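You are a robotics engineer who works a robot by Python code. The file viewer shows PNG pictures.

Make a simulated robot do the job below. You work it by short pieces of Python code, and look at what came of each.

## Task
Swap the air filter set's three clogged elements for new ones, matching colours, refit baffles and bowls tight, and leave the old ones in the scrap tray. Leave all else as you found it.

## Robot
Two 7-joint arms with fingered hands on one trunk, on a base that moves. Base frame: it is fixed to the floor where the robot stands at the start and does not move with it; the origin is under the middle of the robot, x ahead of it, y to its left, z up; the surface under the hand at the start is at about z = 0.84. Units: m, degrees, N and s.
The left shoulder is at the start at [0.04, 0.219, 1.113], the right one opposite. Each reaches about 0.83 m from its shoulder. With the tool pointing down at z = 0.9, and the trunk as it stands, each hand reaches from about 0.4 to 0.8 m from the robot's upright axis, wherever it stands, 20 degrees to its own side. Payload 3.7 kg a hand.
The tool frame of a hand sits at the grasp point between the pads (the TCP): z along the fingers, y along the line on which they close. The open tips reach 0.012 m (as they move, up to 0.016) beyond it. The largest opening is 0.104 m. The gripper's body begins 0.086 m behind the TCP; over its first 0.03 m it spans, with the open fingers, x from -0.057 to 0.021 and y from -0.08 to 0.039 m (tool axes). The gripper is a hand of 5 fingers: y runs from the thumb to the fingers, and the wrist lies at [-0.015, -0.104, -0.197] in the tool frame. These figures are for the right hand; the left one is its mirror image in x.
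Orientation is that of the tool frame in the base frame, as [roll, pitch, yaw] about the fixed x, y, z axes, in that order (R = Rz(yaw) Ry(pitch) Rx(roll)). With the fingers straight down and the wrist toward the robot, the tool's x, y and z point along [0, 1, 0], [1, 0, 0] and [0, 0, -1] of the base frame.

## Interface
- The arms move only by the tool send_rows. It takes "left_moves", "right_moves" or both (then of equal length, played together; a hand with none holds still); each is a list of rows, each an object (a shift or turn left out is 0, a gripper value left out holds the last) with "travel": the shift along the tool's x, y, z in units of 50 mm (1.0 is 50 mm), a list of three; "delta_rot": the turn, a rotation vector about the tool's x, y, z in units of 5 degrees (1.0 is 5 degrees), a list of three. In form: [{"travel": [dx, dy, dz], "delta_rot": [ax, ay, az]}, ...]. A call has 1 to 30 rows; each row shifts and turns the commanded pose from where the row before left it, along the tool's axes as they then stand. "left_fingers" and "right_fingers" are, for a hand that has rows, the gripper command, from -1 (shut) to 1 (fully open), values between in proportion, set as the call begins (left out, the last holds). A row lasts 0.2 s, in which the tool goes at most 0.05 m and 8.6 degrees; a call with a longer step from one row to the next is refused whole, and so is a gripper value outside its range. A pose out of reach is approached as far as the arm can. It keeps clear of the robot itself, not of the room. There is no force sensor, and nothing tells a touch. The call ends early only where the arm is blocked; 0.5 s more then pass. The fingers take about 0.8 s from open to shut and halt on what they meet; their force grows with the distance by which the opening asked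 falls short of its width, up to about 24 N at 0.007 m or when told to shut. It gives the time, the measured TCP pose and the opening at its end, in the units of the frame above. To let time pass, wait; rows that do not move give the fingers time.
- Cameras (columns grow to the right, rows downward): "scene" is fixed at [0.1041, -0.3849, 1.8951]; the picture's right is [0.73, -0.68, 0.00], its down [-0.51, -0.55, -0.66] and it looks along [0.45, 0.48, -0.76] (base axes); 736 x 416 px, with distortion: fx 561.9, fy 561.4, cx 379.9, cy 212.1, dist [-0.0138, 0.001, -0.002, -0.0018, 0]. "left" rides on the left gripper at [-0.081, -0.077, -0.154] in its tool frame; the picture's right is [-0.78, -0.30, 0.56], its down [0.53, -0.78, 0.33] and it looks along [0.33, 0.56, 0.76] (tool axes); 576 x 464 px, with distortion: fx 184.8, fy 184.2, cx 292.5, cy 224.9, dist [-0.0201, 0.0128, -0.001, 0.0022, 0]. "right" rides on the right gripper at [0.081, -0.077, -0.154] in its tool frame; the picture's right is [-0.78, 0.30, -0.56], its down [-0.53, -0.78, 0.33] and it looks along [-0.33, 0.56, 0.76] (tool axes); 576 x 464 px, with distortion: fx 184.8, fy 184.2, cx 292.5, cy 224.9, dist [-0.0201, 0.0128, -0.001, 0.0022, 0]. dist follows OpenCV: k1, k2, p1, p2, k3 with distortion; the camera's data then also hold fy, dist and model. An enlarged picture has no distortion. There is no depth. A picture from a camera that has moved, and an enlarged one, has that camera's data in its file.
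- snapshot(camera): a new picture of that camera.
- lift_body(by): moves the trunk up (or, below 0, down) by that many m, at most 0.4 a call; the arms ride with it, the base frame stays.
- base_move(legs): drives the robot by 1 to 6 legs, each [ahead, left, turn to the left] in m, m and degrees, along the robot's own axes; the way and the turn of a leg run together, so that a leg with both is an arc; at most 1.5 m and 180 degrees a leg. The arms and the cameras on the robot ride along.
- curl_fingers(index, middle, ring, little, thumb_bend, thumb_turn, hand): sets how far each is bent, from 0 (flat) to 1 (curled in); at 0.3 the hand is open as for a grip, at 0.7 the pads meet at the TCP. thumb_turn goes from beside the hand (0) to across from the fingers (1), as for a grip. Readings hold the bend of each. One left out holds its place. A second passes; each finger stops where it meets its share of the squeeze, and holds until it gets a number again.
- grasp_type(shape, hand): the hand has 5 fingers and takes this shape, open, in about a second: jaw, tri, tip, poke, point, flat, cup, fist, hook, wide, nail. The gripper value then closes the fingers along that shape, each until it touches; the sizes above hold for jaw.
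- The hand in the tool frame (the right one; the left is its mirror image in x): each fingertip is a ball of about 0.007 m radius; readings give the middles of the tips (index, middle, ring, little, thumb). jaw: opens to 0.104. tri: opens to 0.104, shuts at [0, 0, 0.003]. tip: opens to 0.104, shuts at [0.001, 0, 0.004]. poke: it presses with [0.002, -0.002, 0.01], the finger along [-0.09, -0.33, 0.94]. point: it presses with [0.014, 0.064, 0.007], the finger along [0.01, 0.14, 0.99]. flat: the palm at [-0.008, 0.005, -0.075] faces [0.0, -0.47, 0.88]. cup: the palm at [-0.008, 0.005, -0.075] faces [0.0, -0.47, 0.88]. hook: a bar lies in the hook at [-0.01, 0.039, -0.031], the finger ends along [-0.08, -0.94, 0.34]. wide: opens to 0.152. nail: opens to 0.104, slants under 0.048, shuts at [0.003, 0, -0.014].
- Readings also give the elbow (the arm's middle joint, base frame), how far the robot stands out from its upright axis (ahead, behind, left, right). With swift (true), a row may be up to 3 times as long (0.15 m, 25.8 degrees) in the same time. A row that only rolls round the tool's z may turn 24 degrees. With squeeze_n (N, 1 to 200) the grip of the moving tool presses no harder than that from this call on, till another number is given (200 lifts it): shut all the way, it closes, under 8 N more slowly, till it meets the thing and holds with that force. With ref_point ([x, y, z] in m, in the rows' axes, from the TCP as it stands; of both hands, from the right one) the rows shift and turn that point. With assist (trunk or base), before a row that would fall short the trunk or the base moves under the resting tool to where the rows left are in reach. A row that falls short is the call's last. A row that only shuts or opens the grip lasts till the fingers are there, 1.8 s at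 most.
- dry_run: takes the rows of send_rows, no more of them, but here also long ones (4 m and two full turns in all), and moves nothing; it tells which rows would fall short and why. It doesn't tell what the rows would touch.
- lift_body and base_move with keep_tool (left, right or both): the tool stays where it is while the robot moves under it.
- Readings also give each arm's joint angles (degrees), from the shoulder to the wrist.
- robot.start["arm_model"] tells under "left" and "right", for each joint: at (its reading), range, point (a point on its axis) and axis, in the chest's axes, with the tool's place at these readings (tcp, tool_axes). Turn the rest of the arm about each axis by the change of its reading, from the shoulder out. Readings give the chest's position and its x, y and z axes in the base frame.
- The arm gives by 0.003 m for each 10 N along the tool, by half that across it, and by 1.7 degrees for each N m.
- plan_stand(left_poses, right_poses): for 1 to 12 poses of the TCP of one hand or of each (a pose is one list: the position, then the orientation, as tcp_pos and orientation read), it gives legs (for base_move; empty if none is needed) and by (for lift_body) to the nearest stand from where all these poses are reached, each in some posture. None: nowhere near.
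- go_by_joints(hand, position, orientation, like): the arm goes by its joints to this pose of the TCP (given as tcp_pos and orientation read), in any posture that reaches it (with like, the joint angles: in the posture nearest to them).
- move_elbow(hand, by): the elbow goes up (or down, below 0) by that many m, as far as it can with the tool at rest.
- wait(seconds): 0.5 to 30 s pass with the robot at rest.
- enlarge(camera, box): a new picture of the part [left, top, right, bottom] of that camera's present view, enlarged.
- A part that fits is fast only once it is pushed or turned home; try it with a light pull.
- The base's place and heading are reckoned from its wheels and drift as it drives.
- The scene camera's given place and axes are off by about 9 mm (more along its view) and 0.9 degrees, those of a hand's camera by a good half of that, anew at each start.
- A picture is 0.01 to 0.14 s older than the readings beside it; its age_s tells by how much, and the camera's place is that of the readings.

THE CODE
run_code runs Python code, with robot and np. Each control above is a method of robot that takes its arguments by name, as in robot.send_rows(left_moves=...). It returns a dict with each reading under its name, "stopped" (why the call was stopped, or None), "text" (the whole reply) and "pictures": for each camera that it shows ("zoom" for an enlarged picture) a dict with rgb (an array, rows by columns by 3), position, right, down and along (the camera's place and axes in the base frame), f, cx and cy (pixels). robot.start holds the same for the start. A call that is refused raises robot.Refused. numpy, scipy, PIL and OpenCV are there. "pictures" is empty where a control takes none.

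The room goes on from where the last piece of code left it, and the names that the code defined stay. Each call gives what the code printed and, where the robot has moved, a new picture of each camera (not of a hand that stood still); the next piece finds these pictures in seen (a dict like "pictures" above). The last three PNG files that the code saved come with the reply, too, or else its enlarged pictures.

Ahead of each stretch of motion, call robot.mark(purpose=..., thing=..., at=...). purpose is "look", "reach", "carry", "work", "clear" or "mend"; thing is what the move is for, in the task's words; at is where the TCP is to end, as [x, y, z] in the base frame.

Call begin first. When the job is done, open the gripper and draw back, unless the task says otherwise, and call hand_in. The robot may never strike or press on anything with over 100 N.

Request:
begin()

```text
The code runs in /workdir/runs/start0.
t: 0.0
left_tcp_pos: [0.4064, 0.3582, 1.0923]
left_orientation: [-179.9, 0.0, 89.9]
left_finger_gap: 0.1036
left_shape: jaw
left_bend: [0.3, 0.3, 0.3, 0.3, 0.3, 0.97]
left_fingertips: [[-0.0058, 0.0579, 0.003], [0.0108, 0.0588, 0.0037], [0.0282, 0.0605, -0.0002], [0.0427, 0.0566, -0.0192], [-0.0003, -0.0594, 0.0025]]
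left_joint angles: [2.7, 105.0, 25.3, 119.4, 95.8, -75.0, 36.3]
left_elbow: [0.0543, 0.5225, 1.2034]
right_tcp_pos: [0.5812, -0.1075, 1.0769]
right_orientation: [-179.9, 0.1, 89.9]
right_finger_gap: 0.1037
right_shape: jaw
right_bend: [0.3, 0.3, 0.3, 0.3, 0.3, 0.97]
right_fingertips: [[0.0057, 0.058, 0.003], [-0.0107, 0.0595, 0.0043], [-0.0277, 0.0594, 0.0001], [-0.0431, 0.0575, -0.0197], [0.0004, -0.0593, 0.0021]]
right_joint angles: [89.7, 24.5, -57.5, 88.2, -125.1, 101.1, -129.8]
right_elbow: [0.3349, -0.3381, 1.1213]
trunk travel left (down, up): [-0.35, 0.121]
robot x, y, heading: [0.0019, -0.0005, 0.1]
stands out: [0.657, 0.369, 0.598, 0.412]
chest position: [0.0106, 0.0016, 1.114]
chest axes: [[1.0, 0.0, -0.0093], [0.0, 1.0, -0.0009], [0.0093, 0.0009, 1.0]]
at 0 s; pictures: scene, right, left
```

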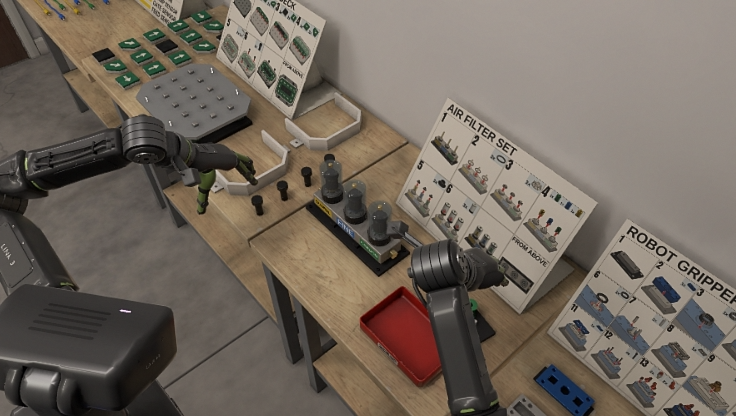

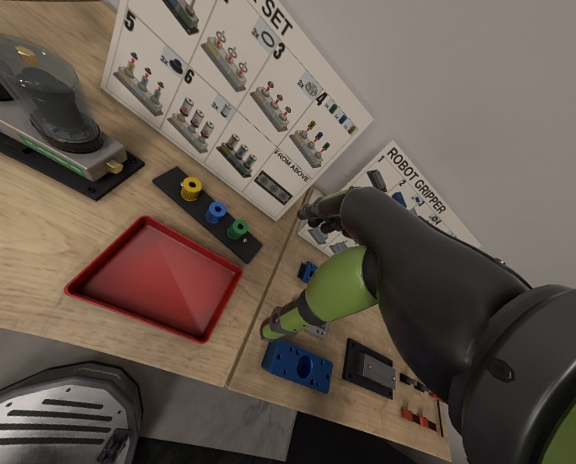

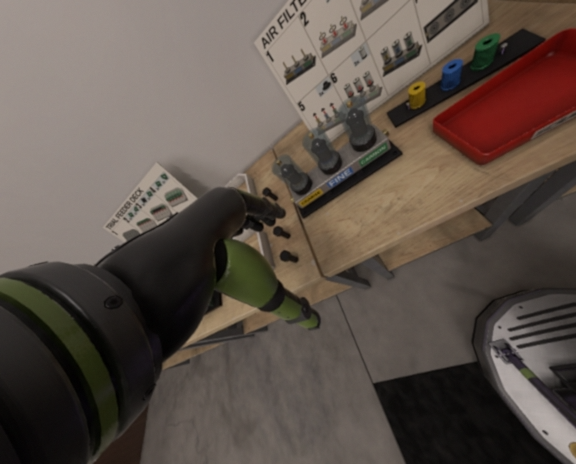

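```python
import numpy as np, cv2
from PIL import Image
def save(p,name):
    Image.fromarray(p['rgb']).save(name)
r=robot.enlarge(camera='scene',box=[390,90,610,320]); save(r['pictures']['zoom'],'z1.png')
print({k:(v if k!='rgb' else v.shape) for k,v in r['pictures']['zoom'].items()})
r=robot.enlarge(camera='scene',box=[290,150,430,290]); save(r['pictures']['zoom'],'z2.png')
r=robot.enlarge(camera='right',box=[90,0,380,230]); save(r['pictures']['zoom'],'z3.png')
print(robot.start.keys())
print(robot.start['arm_model'])
for c,p in robot.start['pictures'].items(): print(c,{k:v for k,v in p.items() if k!='rgb'})
```

```text
{'position': array([ 0.1041, -0.3849,  1.8951]), 'right': array([ 0.7324, -0.6809,  0.    ]), 'down': array([-0.5142, -0.5531, -0.6555]), 'along': array([ 0.4463,  0.4801, -0.7552]), 'f': 1011.0, 'cx': 150.6, 'cy': 220.1, 'age_s': 0.047, 'rgb': (416, 736, 3)}
dict_keys(['stopped', 'text', 't', 'left_tcp_pos', 'left_orientation', 'left_finger_gap', 'left_shape', 'left_bend', 'left_fingertips', 'left_joint angles', 'left_elbow', 'right_tcp_pos', 'right_orientation', 'right_finger_gap', 'right_shape', 'right_bend', 'right_fingertips', 'right_joint angles', 'right_elbow', 'trunk travel left (down, up)', 'robot x, y, heading', 'stands out', 'chest position', 'chest axes', 'pictures', 'arm_model'])
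{'left': {'at': [2.68, 105.05, 25.34, 119.42, 95.8, -75.01, 36.25], 'range': [[-66.0, 170.0], [-23.0, 147.0], [-147.0, 147.0], [2.0, 144.0], [-164.0, 164.0], [-115.0, 115.0], [-172.0, 172.0]], 'point': [[0.0297, 0.1497, 0.0], [0.0297, 0.2182, 0.0001], [0.0283, 0.3101, 0.0248], [0.0427, 0.5222, 0.0918], [0.1235, 0.4844, 0.1268], [0.2774, 0.3707, 0.1817], [0.3113, 0.3708, 0.1384]], 'axis': [[0.0, -1.0, -0.0009], [0.9984, 0.0, 0.056], [0.0146, -0.9655, -0.26], [0.4762, 0.2354, -0.8472], [-0.773, 0.5713, -0.2758], [-0.4651, -0.806, -0.3661], [-0.6167, -0.0017, 0.7872]], 'slides': [False, False, False, False, False, False, False], 'tcp': [0.3855, 0.3561, -0.0136], 'tool_axes': [[-0.0005, 1.0, 0.0017], [0.9998, 0.0004, 0.0188], [0.0188, 0.0018, -0.9998]]}, 'right': {'at': [89.68, 24.47, -57.52, 88.17, -125.1, 101.11, -129.8], 'range': [[-66.0, 170.0], [-23.0, 147.0], [-147.0, 147.0], [2.0, 144.0], [-164.0, 164.0], [-115.0, 115.0], [-172.0, 172.0]], 'point': [[0.0297, -0.1516, -0.0002], [0.0297, -0.2201, -0.0003], [0.1163, -0.2595, 0.0], [0.3254, -0.3361, 0.0114], [0.3786, -0.2743, 0.0616], [0.4536, -0.1242, 0.1689], [0.4874, -0.1242, 0.1255]], 'axis': [[0.0, -1.0, -0.0009], [0.0036, 0.0009, -1.0], [0.9102, -0.4143, 0.0029], [-0.2255, -0.4894, 0.8424], [0.3765, 0.7537, 0.5387], [-0.6056, 0.6403, -0.4726], [0.6154, 0.0003, -0.7882]], 'slides': [False, False, False, False, False, False, False], 'tcp': [0.5614, -0.1092, -0.0266], 'tool_axes': [[0.0, 1.0, 0.0003], [0.9999, 0.0, 0.0171], [0.0171, 0.0003, -0.9999]]}}
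scene {'position': array([ 0.1041, -0.3849,  1.8951]), 'right': array([ 0.7324, -0.6809,  0.    ]), 'down': array([-0.5142, -0.5531, -0.6555]), 'along': array([ 0.4463,  0.4801, -0.7552]), 'f': 561.9, 'cx': 379.9, 'cy': 212.1, 'fy': 561.4, 'dist': array([-0.0138,  0.001 , -0.002 , -0.0018,  0.    ]), 'model': 'radial', 'age_s': 0.047}
right {'position': array([ 0.5039, -0.0259,  1.2299]), 'right': array([ 0.2961, -0.7754,  0.5578]), 'down': array([-0.7775, -0.5349, -0.3306]), 'along': array([ 0.5547, -0.3357, -0.7612]), 'f': 184.8, 'cx': 292.5, 'cy': 224.9, 'fy': 184.2, 'dist': array([-0.0201,  0.0128, -0.001 ,  0.0022,  0.    ]), 'model': 'radial', 'age_s': 0.041}
left {'position': array([0.3278, 0.2747, 1.2456]), 'right': array([-0.2946, -0.7768, -0.5566]), 'down': array([-0.777 ,  0.5337, -0.3337]), 'along': array([ 0.5564,  0.3342, -0.7608]), 'f': 184.8, 'cx': 292.5, 'cy': 224.9, 'fy': 184.2, 'dist': array([-0.0201,  0.0128, -0.001 ,  0.0022,  0.    ]), 'model': 'radial', 'age_s': 0.02}
at 0 s; pictures: z1.png, z2.png, z3.png
```

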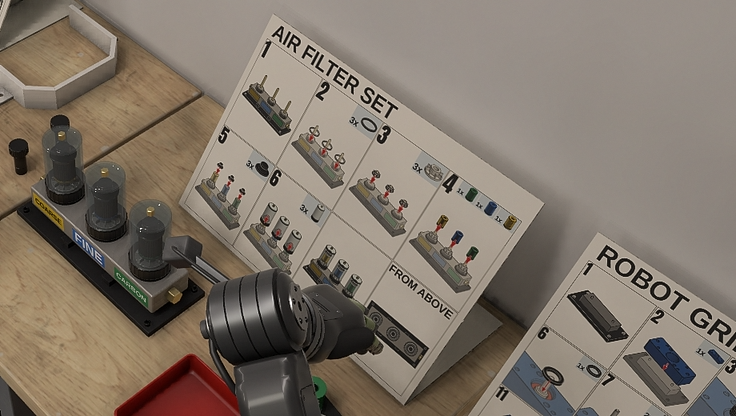

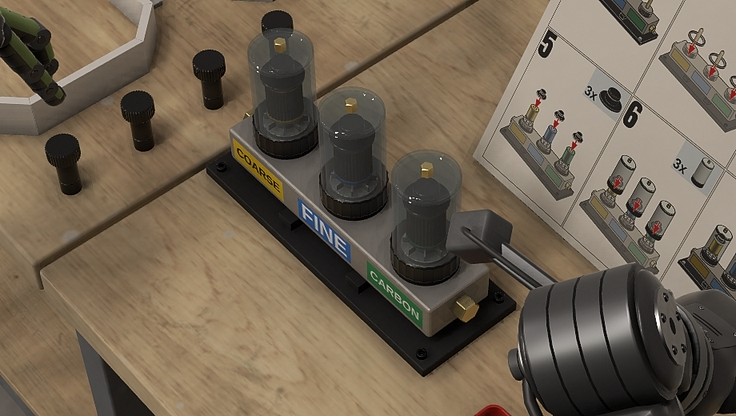

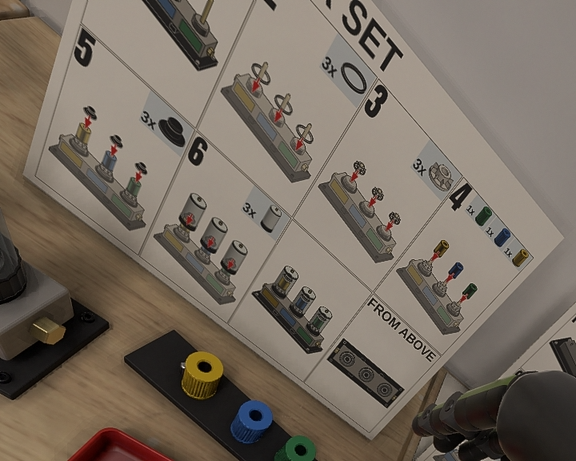

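```python
r=robot.enlarge(camera='scene',box=[395,130,495,220]); save(r['pictures']['zoom'],'z1.png')
r=robot.enlarge(camera='scene',box=[470,150,590,240]); save(r['pictures']['zoom'],'z2.png')
r=robot.enlarge(camera='right',box=[105,30,225,150]); save(r['pictures']['zoom'],'z3.png')
```

```text
at 0 s; pictures: z1.png, z2.png, z3.png
```

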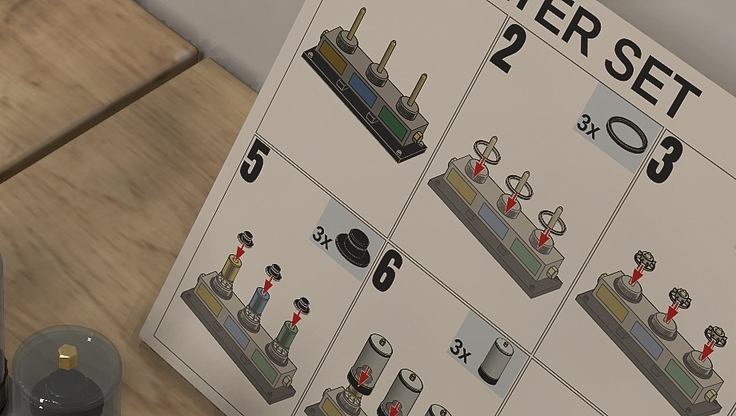

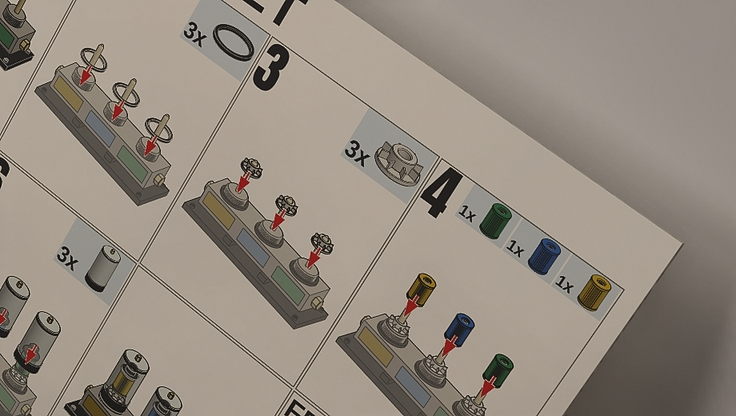

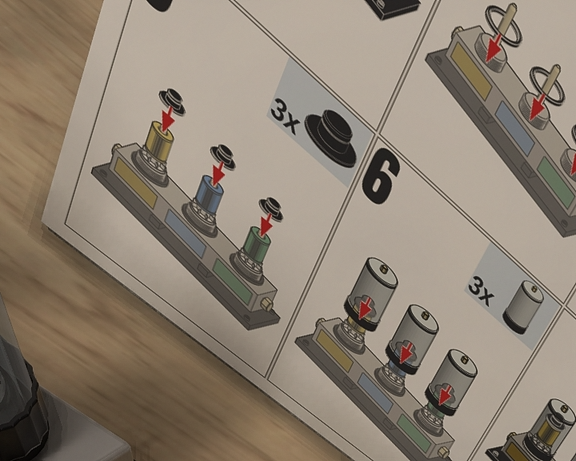

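```python
r=robot.enlarge(camera='scene',box=[305,150,425,220]); save(r['pictures']['zoom'],'z1.png')
r=robot.enlarge(camera='scene',box=[315,190,435,260]); save(r['pictures']['zoom'],'z2.png')
r=robot.enlarge(camera='right',box=[0,20,150,190]); save(r['pictures']['zoom'],'z3.png')
```

```text
at 0 s; pictures: z1.png, z2.png, z3.png
```

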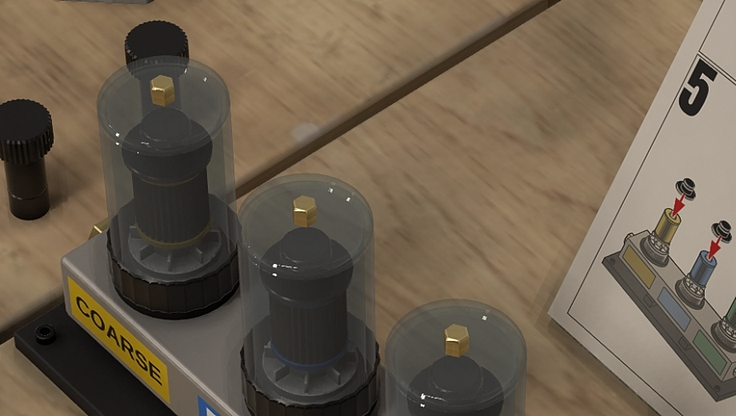

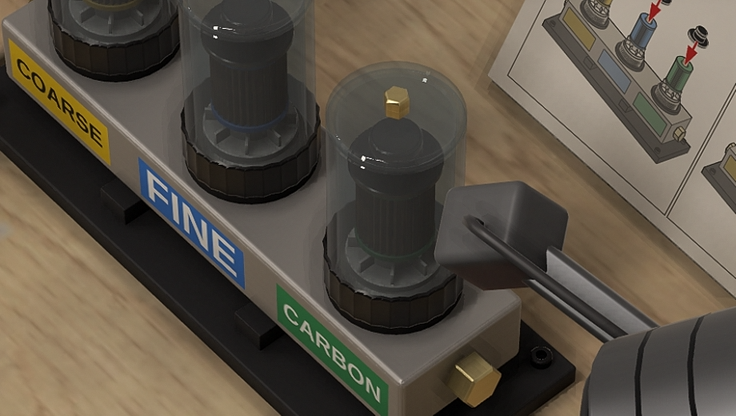

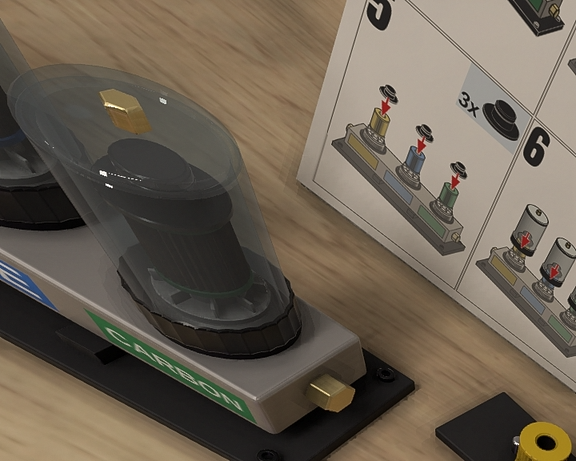

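```python
from scipy.spatial.transform import Rotation as Rot
import pickle
def ray(p,u,v):
    f=p['f']; fy=p.get('fy',f)
    if 'dist' in p and p['dist'] is not None:
        K=np.array([[f,0,p['cx']],[0,fy,p['cy']],[0,0,1.]])
        x,y=cv2.undistortPoints(np.array([[[u,v]]],float),K,np.array(p['dist'],float))[0,0]
    else: x,y=(u-p['cx'])/f,(v-p['cy'])/fy
    d=x*np.array(p['right'])+y*np.array(p['down'])+np.array(p['along'])
    return np.array(p['position'],float),d/np.linalg.norm(d)
def proj(p,X):
    X=np.asarray(X,float); d=X-np.array(p['position'])
    x=d@np.array(p['right']);y=d@np.array(p['down']);z=d@np.array(p['along'])
    x=x/z;y=y/z
    if 'dist' in p and p['dist'] is not None:
        k1,k2,p1,p2,k3=p['dist']; r2=x*x+y*y; c=1+k1*r2+k2*r2**2+k3*r2**3
        x,y=x*c+2*p1*x*y+p2*(r2+2*x*x), y*c+p1*(r2+2*y*y)+2*p2*x*y
    return np.stack([p['f']*x+p['cx'],p.get('fy',p['f'])*y+p['cy']],-1)
def onz(p,u,v,z):
    o,d=ray(p,u,v); return o+d*(z-o[2])/d[2]
def tri(obs):
    A=np.zeros((3,3));b=np.zeros(3);R=[]
    for p,u,v in obs:
        o,d=ray(p,u,v);M=np.eye(3)-np.outer(d,d);A+=M;b+=M@o;R.append((o,M))
    X=np.linalg.solve(A,b)
    return X,[float(np.linalg.norm(M@(X-o))) for o,M in R]
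def zoom(cam,box,name=None):
    p=robot.enlarge(camera=cam,box=[int(b) for b in box])['pictures']['zoom']
    if name: save(p,name)
    return p
np.set_printoptions(precision=4,suppress=True)
Ls=zoom('left',[265,90,405,215],'z1.png')
Le=zoom('left',[380,10,540,135],'z2.png')
Re=zoom('right',[145,155,275,275],'z3.png')
Ss=zoom('scene',[290,150,430,290])
Rs=zoom('right',[0,20,150,190])
```

```text
at 0 s; pictures: z1.png, z2.png, z3.png
```

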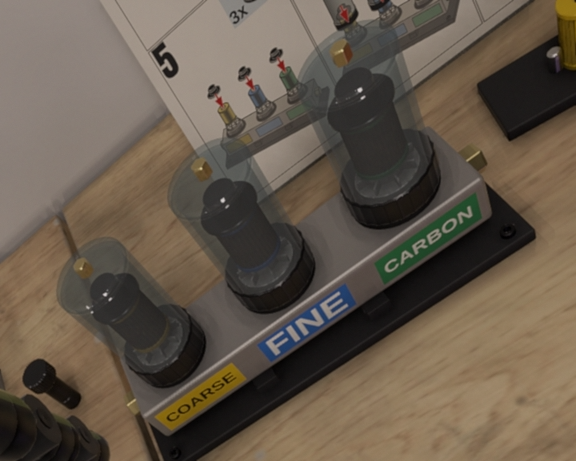

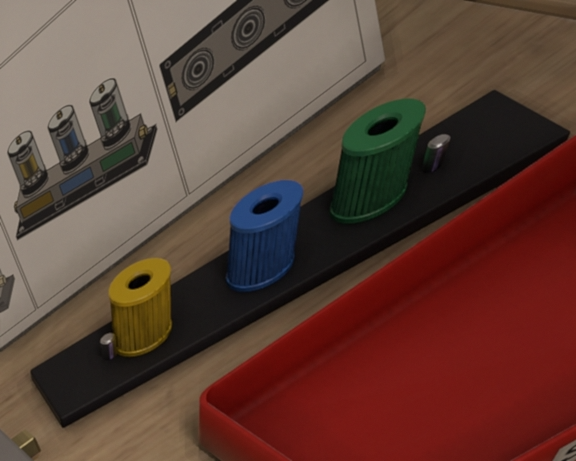

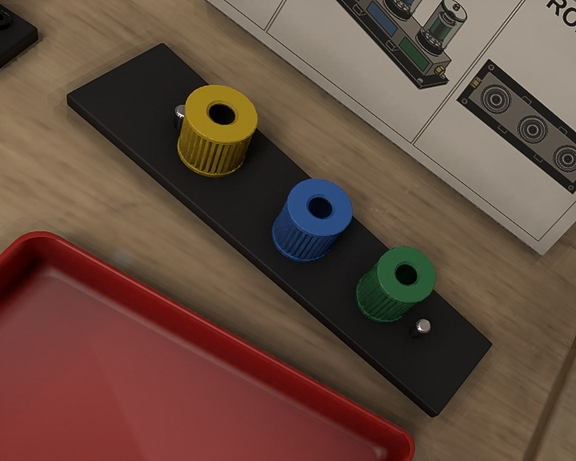

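```python
print('hexY',tri([(Ls,82,265),(Ss,280,42)]))
print('hexB',tri([(Ls,200,165),(Ss,351,102)]))
print('hexG',tri([(Ls,341,47),(Ss,427,167)]))
print('hexG',tri([(Ls,341,47),(Ss,427,167),(Rs,120,100)]))
print('hexG',tri([(Ls,341,47),(Rs,120,100)]))
print('hexG',tri([(Ss,427,167),(Rs,120,100)]))
print('eY',tri([(Le,140,280),(Re,222,112)]))
print('eB',tri([(Le,266,205),(Re,320,207)]))
print('eG',tri([(Le,383,126),(Re,406,273)]))
print('rack corner',tri([(Le,31,372),(Re,163,43)]),tri([(Le,65,420),(Re,68,95)]),tri([(Le,496,91),(Re,492,344)]),tri([(Le,569,132),(Re,436,412)]))
print('screw',tri([(Ls,507,232),(Ss,421,353),(Rs,268,456)]))
print('screw',tri([(Ss,498,298),(Rs,383,374)]))
print('screw',tri([(Ls,176,453),(Ss,222,167)]))
```

```text
hexY (array([0.6369, 0.3503, 1.0227]), [0.00223840766234832, 0.0022384076623484126])
hexB (array([0.6385, 0.2711, 1.0192]), [0.003582276984339861, 0.003582276984339783])
hexG (array([0.6389, 0.1894, 1.0162]), [0.004501545912598323, 0.004501545912598304])
hexG (array([0.6449, 0.189 , 1.0135]), [0.0029144488517458002, 0.007573433704436248, 0.005391871381192824])
hexG (array([0.6509, 0.1892, 1.0129]), [0.0003498693959385947, 0.0003498693959388621])
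hexG (array([0.6435, 0.1877, 1.0134]), [0.006408576551768763, 0.006408576551768934])
eY (array([0.6951, 0.0442, 0.8971]), [0.0013461748241942492, 0.001346174824194018])
eB (array([ 0.6812, -0.0158,  0.8954]), [0.0023597403658209624, 0.0023597403658209884])
eG (array([ 0.6755, -0.0685,  0.8946]), [0.0025723851063735163, 0.002572385106373814])
rack corner (array([0.7339, 0.0952, 0.8562]), [0.0007412552407066842, 0.0007412552407066155]) (array([0.679 , 0.1057, 0.8576]), [0.00041220289271112076, 0.0004122028927111645]) (array([ 0.6859, -0.1392,  0.8535]), [0.0028933482969224467, 0.002893348296922373]) (array([ 0.6317, -0.1249,  0.857 ]), [0.0031493753674508287, 0.0031493753674509462])
screw (array([0.6056, 0.1504, 0.8632]), [0.005397778665685086, 0.008892688750900607, 0.004495106541312269])
screw (array([0.7598, 0.2195, 0.7172]), [0.005844811278497998, 0.005844811278497678])
screw (array([0.5973, 0.3889, 0.8836]), [0.004718231509087141, 0.004718231509087032])
at 0 s; pictures: none, as the robot has not moved
```

```python
AM=robot.start['arm_model']
def Rm(o): return Rot.from_euler('xyz',o,degrees=True).as_matrix()
def Rdown(yaw): return Rm([180,0,yaw])
def fk(hand,q,pts=False):
    m=AM[hand]; R=np.eye(3); t=np.zeros(3); P=[];A=[]
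    for i in range(7):
        a=np.array(m['axis'][i]);a=a/np.linalg.norm(a);p=np.array(m['point'][i])
        P.append(R@p+t);A.append(R@a)
        Ri=Rot.from_rotvec(a*np.radians(q[i]-m['at'][i])).as_matrix()
        t=t+R@(p-Ri@p); R=R@Ri
    T=R@np.array(m['tcp'])+t; RT=R@np.array(m['tool_axes']).T
    return (T,RT,np.array(P),np.array(A)) if pts else (T,RT)
st=robot.start
CP=np.array(st['chest position']);CA=np.array(st['chest axes']).T
for h in ['left','right']:
    T,RT=fk(h,st[h+'_joint angles']); print(CP+CA@T, st[h+'_tcp_pos'])
def rows_between(p0,R0,p1,R1,n):
    rows=[];dR=Rot.from_matrix(R0.T@R1).as_rotvec();R=R0.copy()
    for i in range(n):
        rows.append({'travel':list(R.T@(np.array(p1)-p0)/n/0.05),'delta_rot':list(np.degrees(dR)/n/5)})
        R=R@Rot.from_rotvec(dR/n).as_matrix()
    return rows
for h in ['left','right']:
  p0=np.array(st[h+'_tcp_pos']);R0=Rm(st[h+'_orientation'])
  for y in [0.35,0.27,0.19]:
    for s in [1,-1]:
        rows=rows_between(p0,R0,[0.647,y,0.99],Rdown(90),4)+[{'delta_rot':[0,0,-s*2]}]*24
        r=robot.dry_run(**{h+'_moves':rows})
        print(h,y,s,r['text'][:400])
```

```text
[0.396  0.3578 1.0963] [0.4064, 0.3582, 1.0923]
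[ 0.5718 -0.1078  1.0826] [0.5812, -0.1075, 1.0769]
left 0.35 1 left hand would fall short: row 10, 11, 12, 13, 14, 15, 16, 17, 18, 19, 20, 21, 22, 23, 24, 25, 26, 27, 28 (row 10: joint 1, 2 at its end (1 is at the shoulder); short by 0.002 m and 6.0 degrees; no clear posture reaches the last pose from here; it does with the base 0.2 m ahead and 0.0 to the left; with assist the robot looks for a place from which the rows are in reach)
left fingertips at the la
left 0.35 -1 left hand would fall short: row 10, 11, 12, 13, 14, 15, 16, 17, 18, 19, 20, 21, 22, 23, 24, 25, 26, 27, 28 (row 10: joint 1, 2, 5 at its end (1 is at the shoulder); short by 0.003 m and 12.0 degrees; no clear posture reaches the last pose from here; it does with the base 0.1 m ahead and 0.0 to the left; it does with the tool turned by [15.0, -26.0, 0.0] degrees about the base axes; with assist the
left 0.27 1 left hand would fall short: row 8, 9, 10, 11, 12, 13, 14, 15, 16, 17, 18, 19, 20, 21, 22, 23, 24, 25, 26, 27, 28 (row 8: joint 1, 2 at its end (1 is at the shoulder); short by 0.003 m and 7.0 degrees; no clear posture reaches the last pose from here; it does with the base 0.2 m ahead and 0.0 to the left; with assist the robot looks for a place from which the rows are in reach)
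left fingertips at t
left 0.27 -1 left hand would fall short: row 10, 11, 12, 13, 14, 15, 16, 17, 18, 19, 20, 21, 22, 23, 24, 25, 26, 27, 28 (row 10: joint 1, 2 at its end (1 is at the shoulder); short by 0.002 m and 9.0 degrees; no clear posture reaches the last pose from here; it does with the base 0.1 m ahead and 0.0 to the left; it does with the tool turned by [-8.0, -29.0, 0.0] degrees about the base axes; with assist the rob
left 0.19 1 left hand would fall short: row 4, 5, 6, 7, 8, 9, 10, 11, 12, 13, 14, 15, 16, 17, 18, 19, 20, 21, 22, 23, 24, 25, 26, 27, 28 (row 4: joint 1, 2 at its end (1 is at the shoulder); short by 0.007 m and 0.0 degrees; no clear posture reaches the last pose from here; it does with the base 0.2 m ahead and 0.0 to the left; with assist the robot looks for a place from which the rows are in reach)
left fin
left 0.19 -1 left hand would fall short: row 4, 5, 8, 9, 10, 11, 12, 13, 14, 15, 16, 17, 18, 19, 20, 21, 22, 23, 24, 25, 26, 27, 28 (row 4: joint 1, 2 at its end (1 is at the shoulder); short by 0.007 m and 0.0 degrees; no clear posture reaches the last pose from here; it does with the base 0.1 m ahead and 0.0 to the left; it does with the tool turned by [-8.0, -29.0, 0.0] degrees about the base axes; with ass
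right 0.35 1 right hand would fall short: row 3, 4, 5, 6, 7, 8, 9, 10, 11, 12, 13, 14, 15, 16, 17, 18, 19, 20, 21, 22, 23, 24, 25, 26, 27, 28 (row 3: joint 2 at its end (1 is at the shoulder); short by 0.083 m and 0.0 degrees; no clear posture reaches the last pose from here; it does with the base 0.318 m ahead and 0.318 to the left; with assist the robot looks for a place from which the rows are in reach)
rig
right 0.35 -1 right hand would fall short: row 3, 4, 5, 6, 7, 8, 9, 10, 11, 12, 13, 14, 15, 16, 17, 18, 19, 20, 21, 22, 23, 24, 25, 26, 27, 28 (row 3: joint 2 at its end (1 is at the shoulder); short by 0.083 m and 0.0 degrees; no clear posture reaches the last pose from here; it does with the base 0.212 m ahead and 0.212 to the left; with assist the robot looks for a place from which the rows are in reach)
rig
right 0.27 1 right hand would fall short: row 3, 4, 5, 6, 7, 8, 9, 10, 11, 12, 13, 14, 15, 16, 17, 18, 19, 20, 21, 22, 23, 24, 25, 26, 27, 28 (row 3: joint 2 at its end (1 is at the shoulder); short by 0.029 m and 0.0 degrees; no clear posture reaches the last pose from here; it does with the base 0.318 m ahead and 0.318 to the left; with assist the robot looks for a place from which the rows are in reach)
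rig
right 0.27 -1 right hand would fall short: row 3, 4, 5, 6, 7, 8, 9, 10, 11, 12, 13, 14, 15, 16, 17, 18, 19, 20, 21, 22, 23, 24, 25, 26, 27, 28 (row 3: joint 2 at its end (1 is at the shoulder); short by 0.029 m and 0.0 degrees; no clear posture reaches the last pose from here; it does with the base 0.3 m ahead and 0.0 to the left; with assist the robot looks for a place from which the rows are in reach)
right f
right 0.19 1 right hand would fall short: row 4, 5, 6, 7, 8, 9, 10, 11, 12, 13, 14, 15, 16, 17, 18, 19, 20, 21, 22, 23, 24, 25, 26, 27, 28 (row 4: joint 2 at its end (1 is at the shoulder); short by 0.05 m and 0.0 degrees; no clear posture reaches the last pose from here; it does with the base 0.212 m ahead and 0.212 to the left; with assist the robot looks for a place from which the rows are in reach)
right f
right 0.19 -1 right hand would fall short: row 4, 5, 6, 7, 8, 9, 10, 11, 12, 13, 14, 15, 16, 17, 18, 19, 20, 21, 22, 23, 24, 25, 26, 27, 28 (row 4: joint 2 at its end (1 is at the shoulder); short by 0.05 m and 0.0 degrees; no clear posture reaches the last pose from here; it does with the base 0.141 m ahead and 0.141 to the left; with assist the robot looks for a place from which the rows are in reach)
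right f
at 0 s; pictures: scene
```

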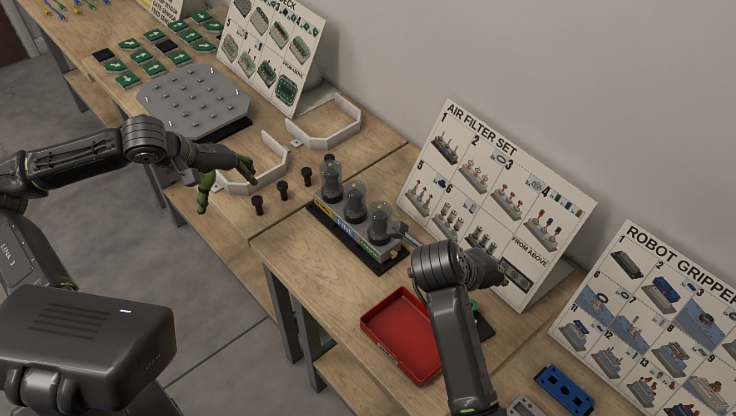

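```python
z=zoom('scene',[150,110,290,230],'z1.png')
z=zoom('scene',[230,200,520,416],'z2.png')
z=zoom('left',[400,0,576,200],'z3.png')
S0=robot.start['pictures']['scene'];L0=robot.start['pictures']['left'];R0p=robot.start['pictures']['right']
print('table corner',tri([(S0,249,240),(L0,322,277)]))
for uv in [(249,240),(300,305),(385,410),(410,143),(393,201),(520,313),(446,98),(597,202)]: print(uv,onz(S0,*uv,0.845))
print('poster TL',tri([(S0,446,98),(L0,254,42)]),'TR',tri([(S0,597,202),(R0p,373,119)]),'BL',tri([(S0,395,201),(R0p,100,88)]),'BR',tri([(S0,520,313),(R0p,276,221)]))
for uv in [(66,290),(145,216),(243,268),(205,342)]: print('tray',onz(R0p,*uv,0.868))
```

```text
table corner (array([0.4413, 0.4243, 0.8534]), [0.006242756003043172, 0.006242756003043137])
(249, 240) [0.4375 0.4296 0.845 ]
(300, 305) [0.4164 0.205  0.845 ]
(385, 410) [ 0.3926 -0.0892  0.845 ]
(410, 143) [0.9585 0.4116 0.845 ]
(393, 201) [0.7741 0.2873 0.845 ]
(520, 313) [ 0.7494 -0.1325  0.845 ]
(446, 98) [1.1796 0.48   0.845 ]
(597, 202) [ 1.1485 -0.0661  0.845 ]
poster TL (array([0.904 , 0.2594, 1.116 ]), [0.0020399726959935897, 0.0020399726959938213]) TR (array([ 0.8765, -0.1479,  1.1207]), [0.0021313677650664897, 0.002131367765066551]) BL (array([0.7771, 0.274 , 0.8559]), [0.006828373901276839, 0.006828373901276794]) BR (array([ 0.7381, -0.1383,  0.8742]), [0.005649782634816506, 0.005649782634816352])
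tray [0.4835 0.0736 0.868 ]
tray [0.6106 0.07   0.868 ]
tray [ 0.6108 -0.1184  0.868 ]
tray [ 0.4783 -0.1155  0.868 ]
at 0 s; pictures: z1.png, z2.png, z3.png
```

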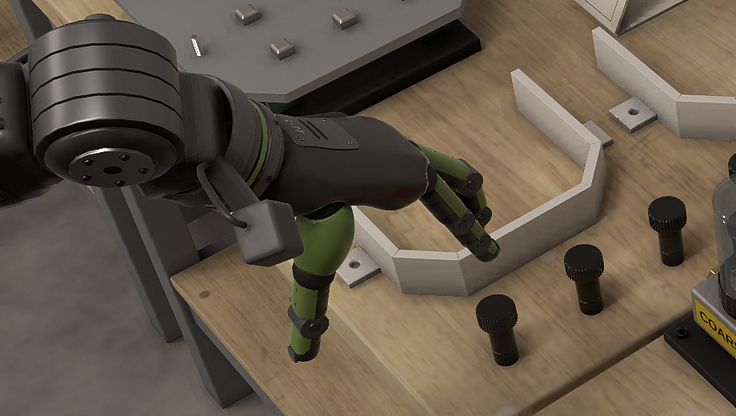

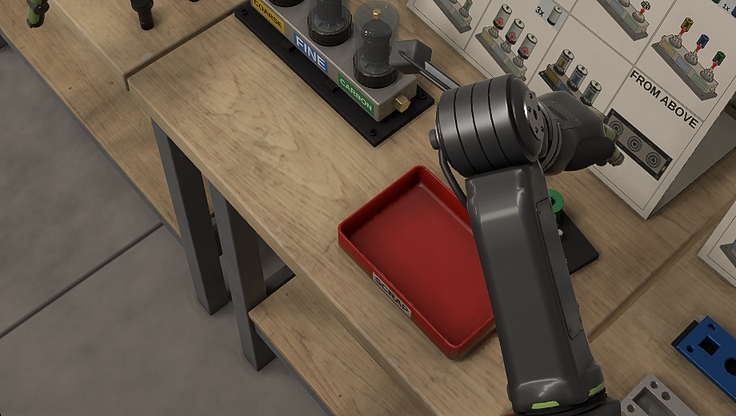

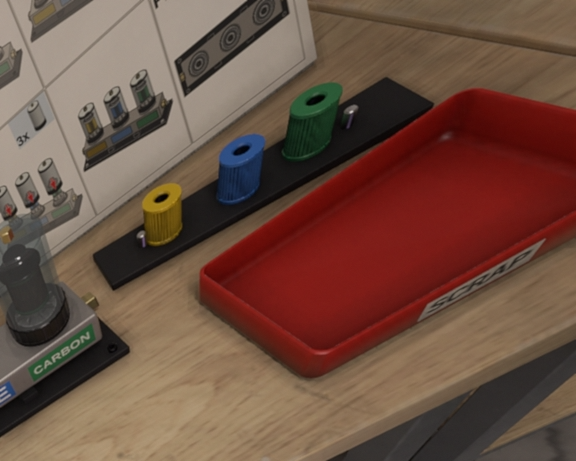

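```python
import time
class Arm:
    def __init__(s,hand):
        m=AM[hand]; s.a=np.array(m['axis'],float); s.a/=np.linalg.norm(s.a,axis=1)[:,None]
        s.p=np.array(m['point'],float); s.at=np.array(m['at']); s.rng=np.array(m['range'],float)
        s.K=[np.array([[0,-a[2],a[1]],[a[2],0,-a[0]],[-a[1],a[0],0]]) for a in s.a]; s.K2=[k@k for k in s.K]
        s.tcp=np.array(m['tcp']); U,_,V=np.linalg.svd(np.array(m['tool_axes']).T); s.RT=U@V
    def fk(s,q):
        R=np.eye(3);t=np.zeros(3);P=np.zeros((7,3));A=np.zeros((7,3));d=np.radians(np.asarray(q)-s.at)
        for i in range(7):
            P[i]=R@s.p[i]+t;A[i]=R@s.a[i]
            Ri=np.eye(3)+np.sin(d[i])*s.K[i]+(1-np.cos(d[i]))*s.K2[i]
            t=t+R@(s.p[i]-Ri@s.p[i]);R=R@Ri
        return R@s.tcp+t,R@s.RT,P,A
    def ik(s,T,RT,q,n=40,marg=4,null=0.0):
        q=np.array(q,float);lo=s.rng[:,0]+marg;hi=s.rng[:,1]-marg;mid=(lo+hi)/2;half=(hi-lo)/2
        for it in range(n):
            t,R,P,A=s.fk(q); E=RT@R.T
            w=np.array([E[2,1]-E[1,2],E[0,2]-E[2,0],E[1,0]-E[0,1]])/2; sn=np.linalg.norm(w); an=np.arctan2(sn,(np.trace(E)-1)/2)
            w=w/(sn+1e-12)*an
            e=np.r_[T-t,0.3*w]
            if np.linalg.norm(e)<5e-4 and it>2: return q,True
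            J=np.r_[np.cross(A,t-P).T,0.3*A.T]
            Ji=J.T@np.linalg.inv(J@J.T+2e-4*np.eye(6))
            dq=Ji@e
            if null and it<6:
                g=-((q-mid)/half)**7*null; dq+=g-Ji@(J@g)
            m=np.abs(dq).max()
            if m>0.3:dq*=0.3/m
            q=np.clip(q+np.degrees(dq),lo,hi)
        return q,False
ARM={h:Arm(h) for h in AM}
C0=np.array([0.0206,0.0016,1.109])
def sweep(h,pos,q0,y0):
    a=ARM[h];T=np.array(pos)-C0
    q,ok=a.ik(T,Rdown(y0),q0,100,null=0.2)
    if not ok: return None
    out=[]
    for s in [-1,1]:
        qq=q.copy();y=y0
        while abs(y-y0)<250:
            q2,ok=a.ik(T,Rdown(y+10*s),qq,20,null=0.2)
            if not ok or np.abs(q2-qq).max()>45:break
            qq=q2;y+=10*s
        out.append(y)
    return out,q.round(0)
qR=np.array(st['right_joint angles']);qL=np.array(st['left_joint angles'])
t0=time.time()
for name,h,q0,y0 in [('L mirror','left',qR*np.array([1,1,-1,1,-1,1,-1]),70),('L wristflip','left',[80,30,50,80,60,-80,40],70),('R','right',qR,110)]:
  for dz in [0,0.11]:
    for x in [0.65,0.56,0.48]:
        s=''
        for y in ([0.35,0.19,0.0] if h=='left' else [0.19,0,-0.2]):
            r=sweep(h,[x,y,0.98-dz],q0,y0); s+=f' y={y}: {r[0] if r else None}'
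        print(name,dz,x,s, r[1] if r else '')
print(time.time()-t0)
for z in [0.15,0.25,0.35]: print('base front',[onz(R0p,u,v,z) for u,v in [(140,395),(120,368),(80,360)]],[onz(L0,u,v,z) for u,v in [(473,340),(480,305),(520,290)]])
```

```text
L mirror 0 0.65  y=0.35: [30, 90] y=0.19: [70, 70] y=0.0: None 
L mirror 0 0.56  y=0.35: [0, 70] y=0.19: None y=0.0: None 
L mirror 0 0.48  y=0.35: None y=0.19: None y=0.0: None 
L mirror 0.11 0.65  y=0.35: [30, 90] y=0.19: None y=0.0: None 
L mirror 0.11 0.56  y=0.35: [-20, 70] y=0.19: None y=0.0: None 
L mirror 0.11 0.48  y=0.35: None y=0.19: None y=0.0: None 
L wristflip 0 0.65  y=0.35: [30, 150] y=0.19: [10, 130] y=0.0: [10, 140] [ 69.  -4. -30.  64.  24. -90.  13.]
L wristflip 0 0.56  y=0.35: [0, 130] y=0.19: [-30, 200] y=0.0: [-40, 100] [  61.    2.  -35.   91.   27. -104.   25.]
L wristflip 0 0.48  y=0.35: [-20, 130] y=0.19: [-60, 210] y=0.0: [-70, 190] [  62.    9.  -44.  110.   36. -111.   42.]
L wristflip 0.11 0.65  y=0.35: [30, 190] y=0.19: [10, 180] y=0.0: [10, 140] [ 55.  -7. -24.  65.  12. -81.   7.]
L wristflip 0.11 0.56  y=0.35: [-20, 140] y=0.19: [-40, 120] y=0.0: [-40, 110] [ 43.  -3. -29.  92.  12. -95.  15.]
L wristflip 0.11 0.48  y=0.35: [-50, 130] y=0.19: [-120, 100] y=0.0: [-90, 80] [  35.   -0.  -34.  111.   10. -104.   21.]
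R 0 0.65  y=0.19: None y=0: [40, 120] y=-0.2: [0, 110] [  82.   36.  -62.   74. -112.   74. -166.]
R 0 0.56  y=0.19: [100, 140] y=0: [10, 130] y=-0.2: [-20, 120] [  75.   47.  -57.  100. -113.   80. -153.]
R 0 0.48  y=0.19: [80, 150] y=0: [-10, 150] y=-0.2: [-50, 120] [  72.   56.  -54.  119. -111.   84. -143.]
R 0.11 0.65  y=0.19: None y=0: [40, 120] y=-0.2: [0, 110] [  71.   37.  -66.   75. -117.   62. -165.]
R 0.11 0.56  y=0.19: [100, 140] y=0: [0, 140] y=-0.2: [-40, 120] [  64.   49.  -63.  101. -122.   67. -151.]
R 0.11 0.48  y=0.19: [80, 150] y=0: [-40, 150] y=-0.2: [-140, 120] [  58.   59.  -61.  120. -125.   70. -141.]
3.5299417972564697
base front [array([ 0.2114, -0.1576,  0.15  ]), array([ 0.2706, -0.0423,  0.15  ]), array([0.2691, 0.0826, 0.15  ])] [array([0.1701, 0.2107, 0.15  ]), array([0.2669, 0.1107, 0.15  ]), array([ 0.2733, -0.0246,  0.15  ])]
base front [array([ 0.2385, -0.1454,  0.25  ]), array([ 0.2922, -0.0408,  0.25  ]), array([0.2909, 0.0725, 0.25  ])] [array([0.1845, 0.2165, 0.25  ]), array([0.2725, 0.1257, 0.25  ]), array([0.2782, 0.0027, 0.25  ])]
base front [array([ 0.2656, -0.1332,  0.35  ]), array([ 0.3138, -0.0393,  0.35  ]), array([0.3126, 0.0625, 0.35  ])] [array([0.1989, 0.2224, 0.35  ]), array([0.278 , 0.1406, 0.35  ]), array([0.2832, 0.0301, 0.35  ])]
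at 0 s; pictures: none, as the robot has not moved
```

```python
import re
def path_rows(p0,R0,wps):
    rows=[];p=np.array(p0,float);R=R0
    for (p1,R1,n) in wps:
        rows+=rows_between(p,R,p1,R1,n);p=np.array(p1,float);R=R1
    return rows
def first_short(r):
    m=re.search(r'would fall short: row (\d+)',r['text'])
    return int(m.group(1)) if m else None
pL=np.array(st['left_tcp_pos']);RL=Rm(st['left_orientation'])
rows=path_rows(pL,RL,[([0.40,0.36,0.75],Rdown(90),2),([0.56,0.15,0.9],Rdown(70),2)])
r=robot.dry_run(left_moves=rows);print(r['text']);print(r.keys())
for dz in [0.0,0.11]:
  for x in [0.57,0.52]:
    s=''
    for y in [0.27,0.19,0.11,0.03,-0.05]:
        out=[]
        for sg in [-1,1]:
            rows=path_rows(pL,RL,[([0.40,0.36,0.75],Rdown(90),2),([x,y,0.985-dz],Rdown(70),2)])+[{'delta_rot':[0,0,-sg*2]}]*18
            r=robot.dry_run(left_moves=rows);f=first_short(r)
            out.append(70+sg*10*((f if f else 23)-5) if (f is None or f>4) else None)
        s+=f' y={y}:{out}'
    print(dz,x,s)
```

```text
every row is in reach
left fingertips at the last pose, as now bent (base frame): [[0.611, 0.124, 0.897], [0.618, 0.14, 0.896], [0.624, 0.156, 0.9], [0.627, 0.171, 0.919], [0.503, 0.17, 0.898]]
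dict_keys(['stopped', 'text', 'every row is in reach', 'left fingertips at the last pose, as now bent (base frame)', 'pictures'])
0.0 0.57  y=0.27:[-30, 230] y=0.19:[-40, 220] y=0.11:[-40, 210] y=0.03:[-30, 150] y=-0.05:[-20, 120]
0.0 0.52  y=0.27:[-90, 250] y=0.19:[-100, 240] y=0.11:[-80, 230] y=0.03:[-70, 170] y=-0.05:[-50, 140]
0.11 0.57  y=0.27:[-30, 240] y=0.19:[-40, 230] y=0.11:[-40, 210] y=0.03:[-30, 150] y=-0.05:[-20, 120]
0.11 0.52  y=0.27:[-110, 240] y=0.19:[-110, 230] y=0.11:[-110, 230] y=0.03:[-80, 170] y=-0.05:[-50, 160]
at 0 s; pictures: scene
```

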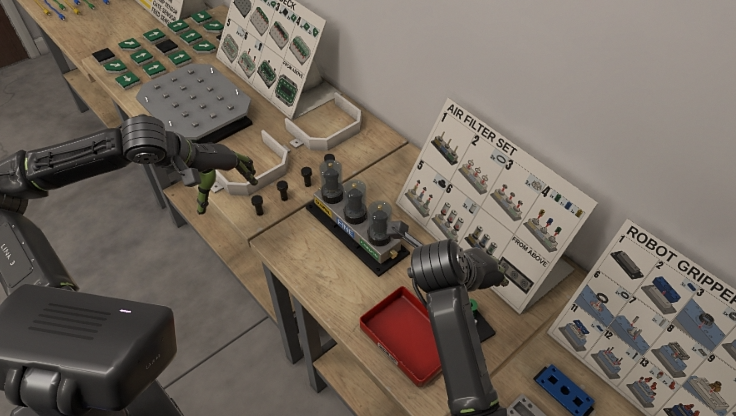

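```python
pR=np.array(st['right_tcp_pos']);RR=Rm(st['right_orientation'])
for dz in [0.0,0.11]:
  for x in [0.57,0.54]:
    for y in [0.23,0.19,0.15,0.11,0.05]:
        s=''
        for yaw in [90,110,130,150,170]:
            rows=path_rows(pR,RR,[([0.5,-0.3,1.07-dz],Rdown(90),2),([x,y,1.02-dz],Rdown(yaw),6),([x,y,0.93-dz],Rdown(yaw),2)])
            r=robot.dry_run(right_moves=rows);f=first_short(r)
            s+=f' {yaw}:{f}'
        print(dz,x,y,s)
rows=path_rows(pR,RR,[([0.5,-0.3,1.07],Rdown(90),2),([.57,.19,1.02],Rdown(130),6)])
print(robot.dry_run(right_moves=rows)['text'])
```

```text
0.0 0.57 0.23  90:8 110:8 130:None 150:8 170:7
0.0 0.57 0.19  90:None 110:None 130:None 150:8 170:7
0.0 0.57 0.15  90:None 110:None 130:None 150:8 170:6
0.0 0.57 0.11  90:None 110:None 130:None 150:8 170:6
0.0 0.57 0.05  90:None 110:None 130:None 150:8 170:6
0.0 0.54 0.23  90:8 110:None 130:None 150:8 170:7
0.0 0.54 0.19  90:None 110:None 130:None 150:8 170:7
0.0 0.54 0.15  90:None 110:None 130:None 150:8 170:7
0.0 0.54 0.11  90:None 110:None 130:None 150:8 170:7
0.0 0.54 0.05  90:None 110:None 130:None 150:8 170:6
0.11 0.57 0.23  90:8 110:9 130:None 150:8 170:7
0.11 0.57 0.19  90:None 110:None 130:None 150:8 170:7
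0.11 0.57 0.15  90:None 110:None 130:None 150:8 170:7
0.11 0.57 0.11  90:None 110:None 130:None 150:8 170:6
0.11 0.57 0.05  90:None 110:None 130:None 150:8 170:6
0.11 0.54 0.23  90:8 110:None 130:None 150:8 170:7
0.11 0.54 0.19  90:None 110:None 130:None 150:8 170:7
0.11 0.54 0.15  90:None 110:None 130:None 150:9 170:7
0.11 0.54 0.11  90:None 110:None 130:None 150:8 170:7
0.11 0.54 0.05  90:None 110:None 130:None 150:8 170:6
every row is in reach
right fingertips at the last pose, as now bent (base frame): [[0.609, 0.231, 1.017], [0.62, 0.219, 1.016], [0.631, 0.206, 1.02], [0.639, 0.193, 1.039], [0.523, 0.151, 1.018]]
at 0 s; pictures: scene
```

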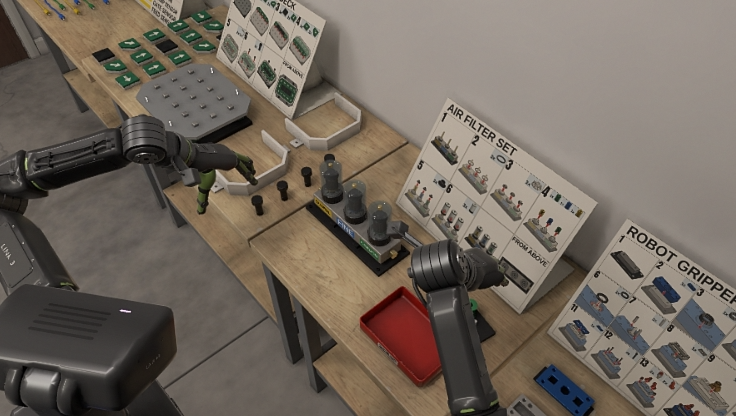

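```python
def circ(c,r,n=90):
    a=np.linspace(0,2*np.pi,n); return np.c_[c[0]+r*np.cos(a),c[1]+r*np.sin(a),np.full(n,c[2])]
def draw(p,curves,name,scale=1,pts=(),crop=None):
    im=cv2.resize(np.ascontiguousarray(p['rgb']),None,fx=scale,fy=scale,interpolation=cv2.INTER_CUBIC)
    cols=[(255,0,0),(0,255,0),(0,200,255),(255,0,255),(255,255,0),(255,128,0)]
    for i,c in enumerate(curves):
        uv=(proj(p,c)+0.5)*scale-0.5
        for u,v in uv:
            if abs(u)<5000 and abs(v)<5000: cv2.circle(im,(int(round(u*16)),int(round(v*16))),10,cols[i%6],-1,cv2.LINE_AA,4)
    for X in pts:
        u,v=(proj(p,X)+0.5)*scale-0.5
        cv2.drawMarker(im,(int(round(u)),int(round(v))),(255,0,0),cv2.MARKER_CROSS,8,1)
    Image.fromarray(im).save(name)
def up(p,name,scale=2,gain=1.0,grid=50,crop=None):
    im=p['rgb']
    if gain!=1: im=(255*(im/255.)**(1/gain)).astype(np.uint8)
    x0=y0=0
    if crop: x0,y0=crop[:2]; im=im[crop[1]:crop[3],crop[0]:crop[2]]
    im=cv2.resize(np.ascontiguousarray(im),None,fx=scale,fy=scale,interpolation=cv2.INTER_CUBIC)
    if grid:
        for u in range(-(-x0//grid)*grid,x0+im.shape[1]//scale,grid):
            x=int((u-x0+.5)*scale); cv2.line(im,(x,0),(x,8),(255,255,0),1); cv2.putText(im,str(u),(x+2,18),0,0.4,(255,255,0),1)
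        for v in range(-(-y0//grid)*grid,y0+im.shape[0]//scale,grid):
            y=int((v-y0+.5)*scale); cv2.line(im,(0,y),(8,y),(255,255,0),1); cv2.putText(im,str(v),(10,y+4),0,0.4,(255,255,0),1)
    Image.fromarray(im).save(name)
SY0=zoom('scene',[297,150,367,220]);SB0=zoom('scene',[320,168,390,238]);SG0=zoom('scene',[345,190,415,260])
up(SY0,'z1.png',2,1.6,crop=(200,0,540,416));up(SB0,'z2.png',2,1.6,crop=(200,0,540,416));up(SG0,'z3.png',2,1.6,crop=(200,0,540,416))
print(SB0['f'])
Sall0=zoom('scene',[295,150,425,280]);Lall0=zoom('left',[265,90,405,215]);Rall0=zoom('right',[0,20,150,190])
```

```text
3337.4
at 0 s; pictures: z1.png, z2.png, z3.png
```

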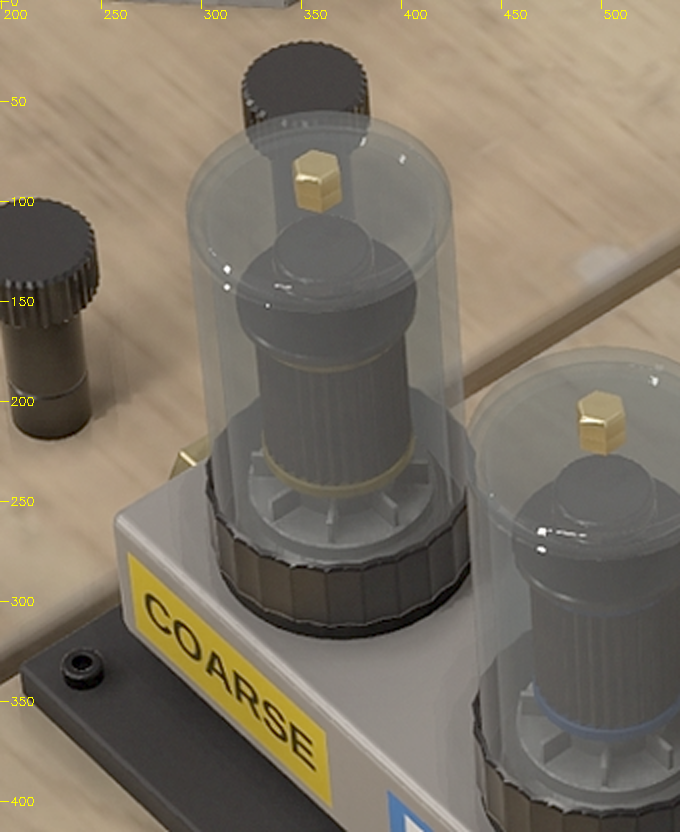

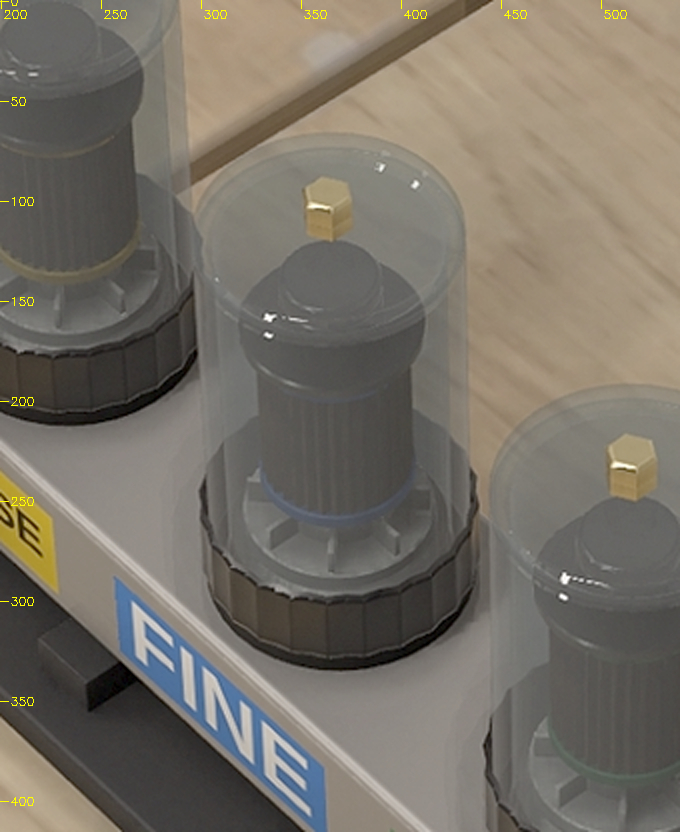

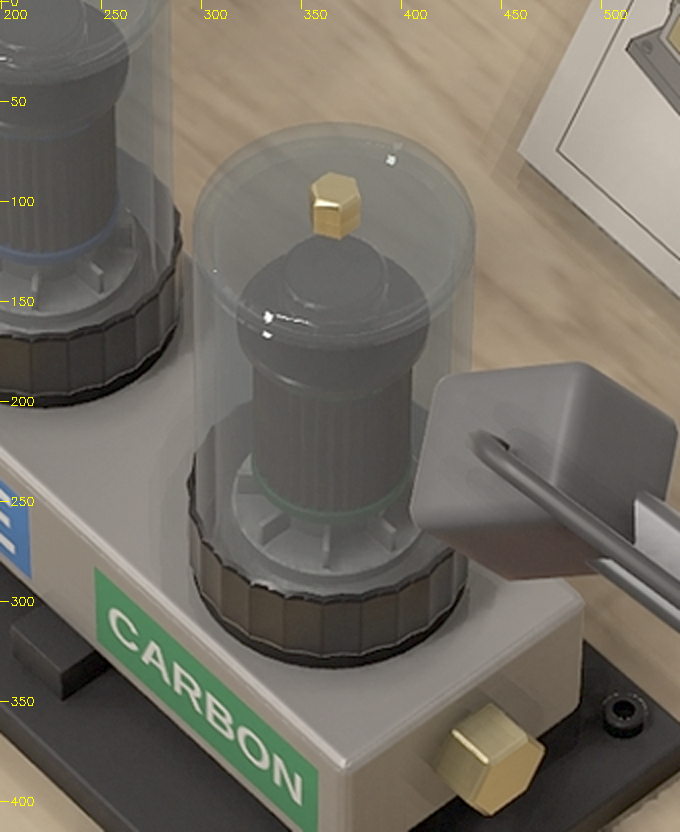

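```python
LOG=[]
def brief(r,hands=('left','right')):
    print('t',r['t'],'stopped',r['stopped'])
    for h in hands:
        print(' ',h,r[h+'_tcp_pos'],r[h+'_orientation'],'gap',r[h+'_finger_gap'],'q',r[h+'_joint angles'],'elb',r[h+'_elbow'])
robot.mark(purpose='reach',thing="air filter set's bowls",at=[0.496,0.518,1.092])
r=robot.base_move(legs=[[0.09,0.16,0]],keep_tool='right')
print(r['text']); cur=r
```

```text
t: 4.2
left_tcp_pos: [0.4945, 0.521, 1.0916]
left_orientation: [-179.8, 0.0, 90.0]
left_finger_gap: 0.1036
left_shape: jaw
left_bend: [0.3, 0.3, 0.3, 0.3, 0.3, 0.97]
left_fingertips: [[-0.0058, 0.0579, 0.003], [0.0108, 0.0588, 0.0037], [0.0282, 0.0605, -0.0002], [0.0427, 0.0566, -0.0192], [-0.0003, -0.0594, 0.0025]]
left_joint angles: [2.5, 106.0, 25.7, 118.7, 96.8, -74.9, 35.9]
left_elbow: [0.1393, 0.6843, 1.2055]
right_tcp_pos: [0.5802, -0.1041, 1.0774]
right_orientation: [-179.8, 0.1, 90.0]
right_finger_gap: 0.1037
right_shape: jaw
right_bend: [0.3, 0.3, 0.3, 0.3, 0.3, 0.97]
right_fingertips: [[0.0057, 0.058, 0.003], [-0.0107, 0.0595, 0.0043], [-0.0277, 0.0594, 0.0001], [-0.0431, 0.0575, -0.0197], [0.0004, -0.0593, 0.0021]]
right_joint angles: [83.7, 54.8, -47.1, 110.4, -110.7, 102.3, -135.9]
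right_elbow: [0.329, -0.3064, 1.1018]
trunk travel left (down, up): [-0.345, 0.127]
robot x, y, heading: [0.0843, 0.1627, 0.1]
stands out: [0.568, 0.372, 0.597, 0.548]
chest position: [0.0993, 0.1619, 1.1077]
chest axes: [[1.0, 0.0013, -0.0093], [-0.0013, 1.0, -0.0004], [0.0093, 0.0004, 1.0]]
at 4 s; pictures: scene, left
```

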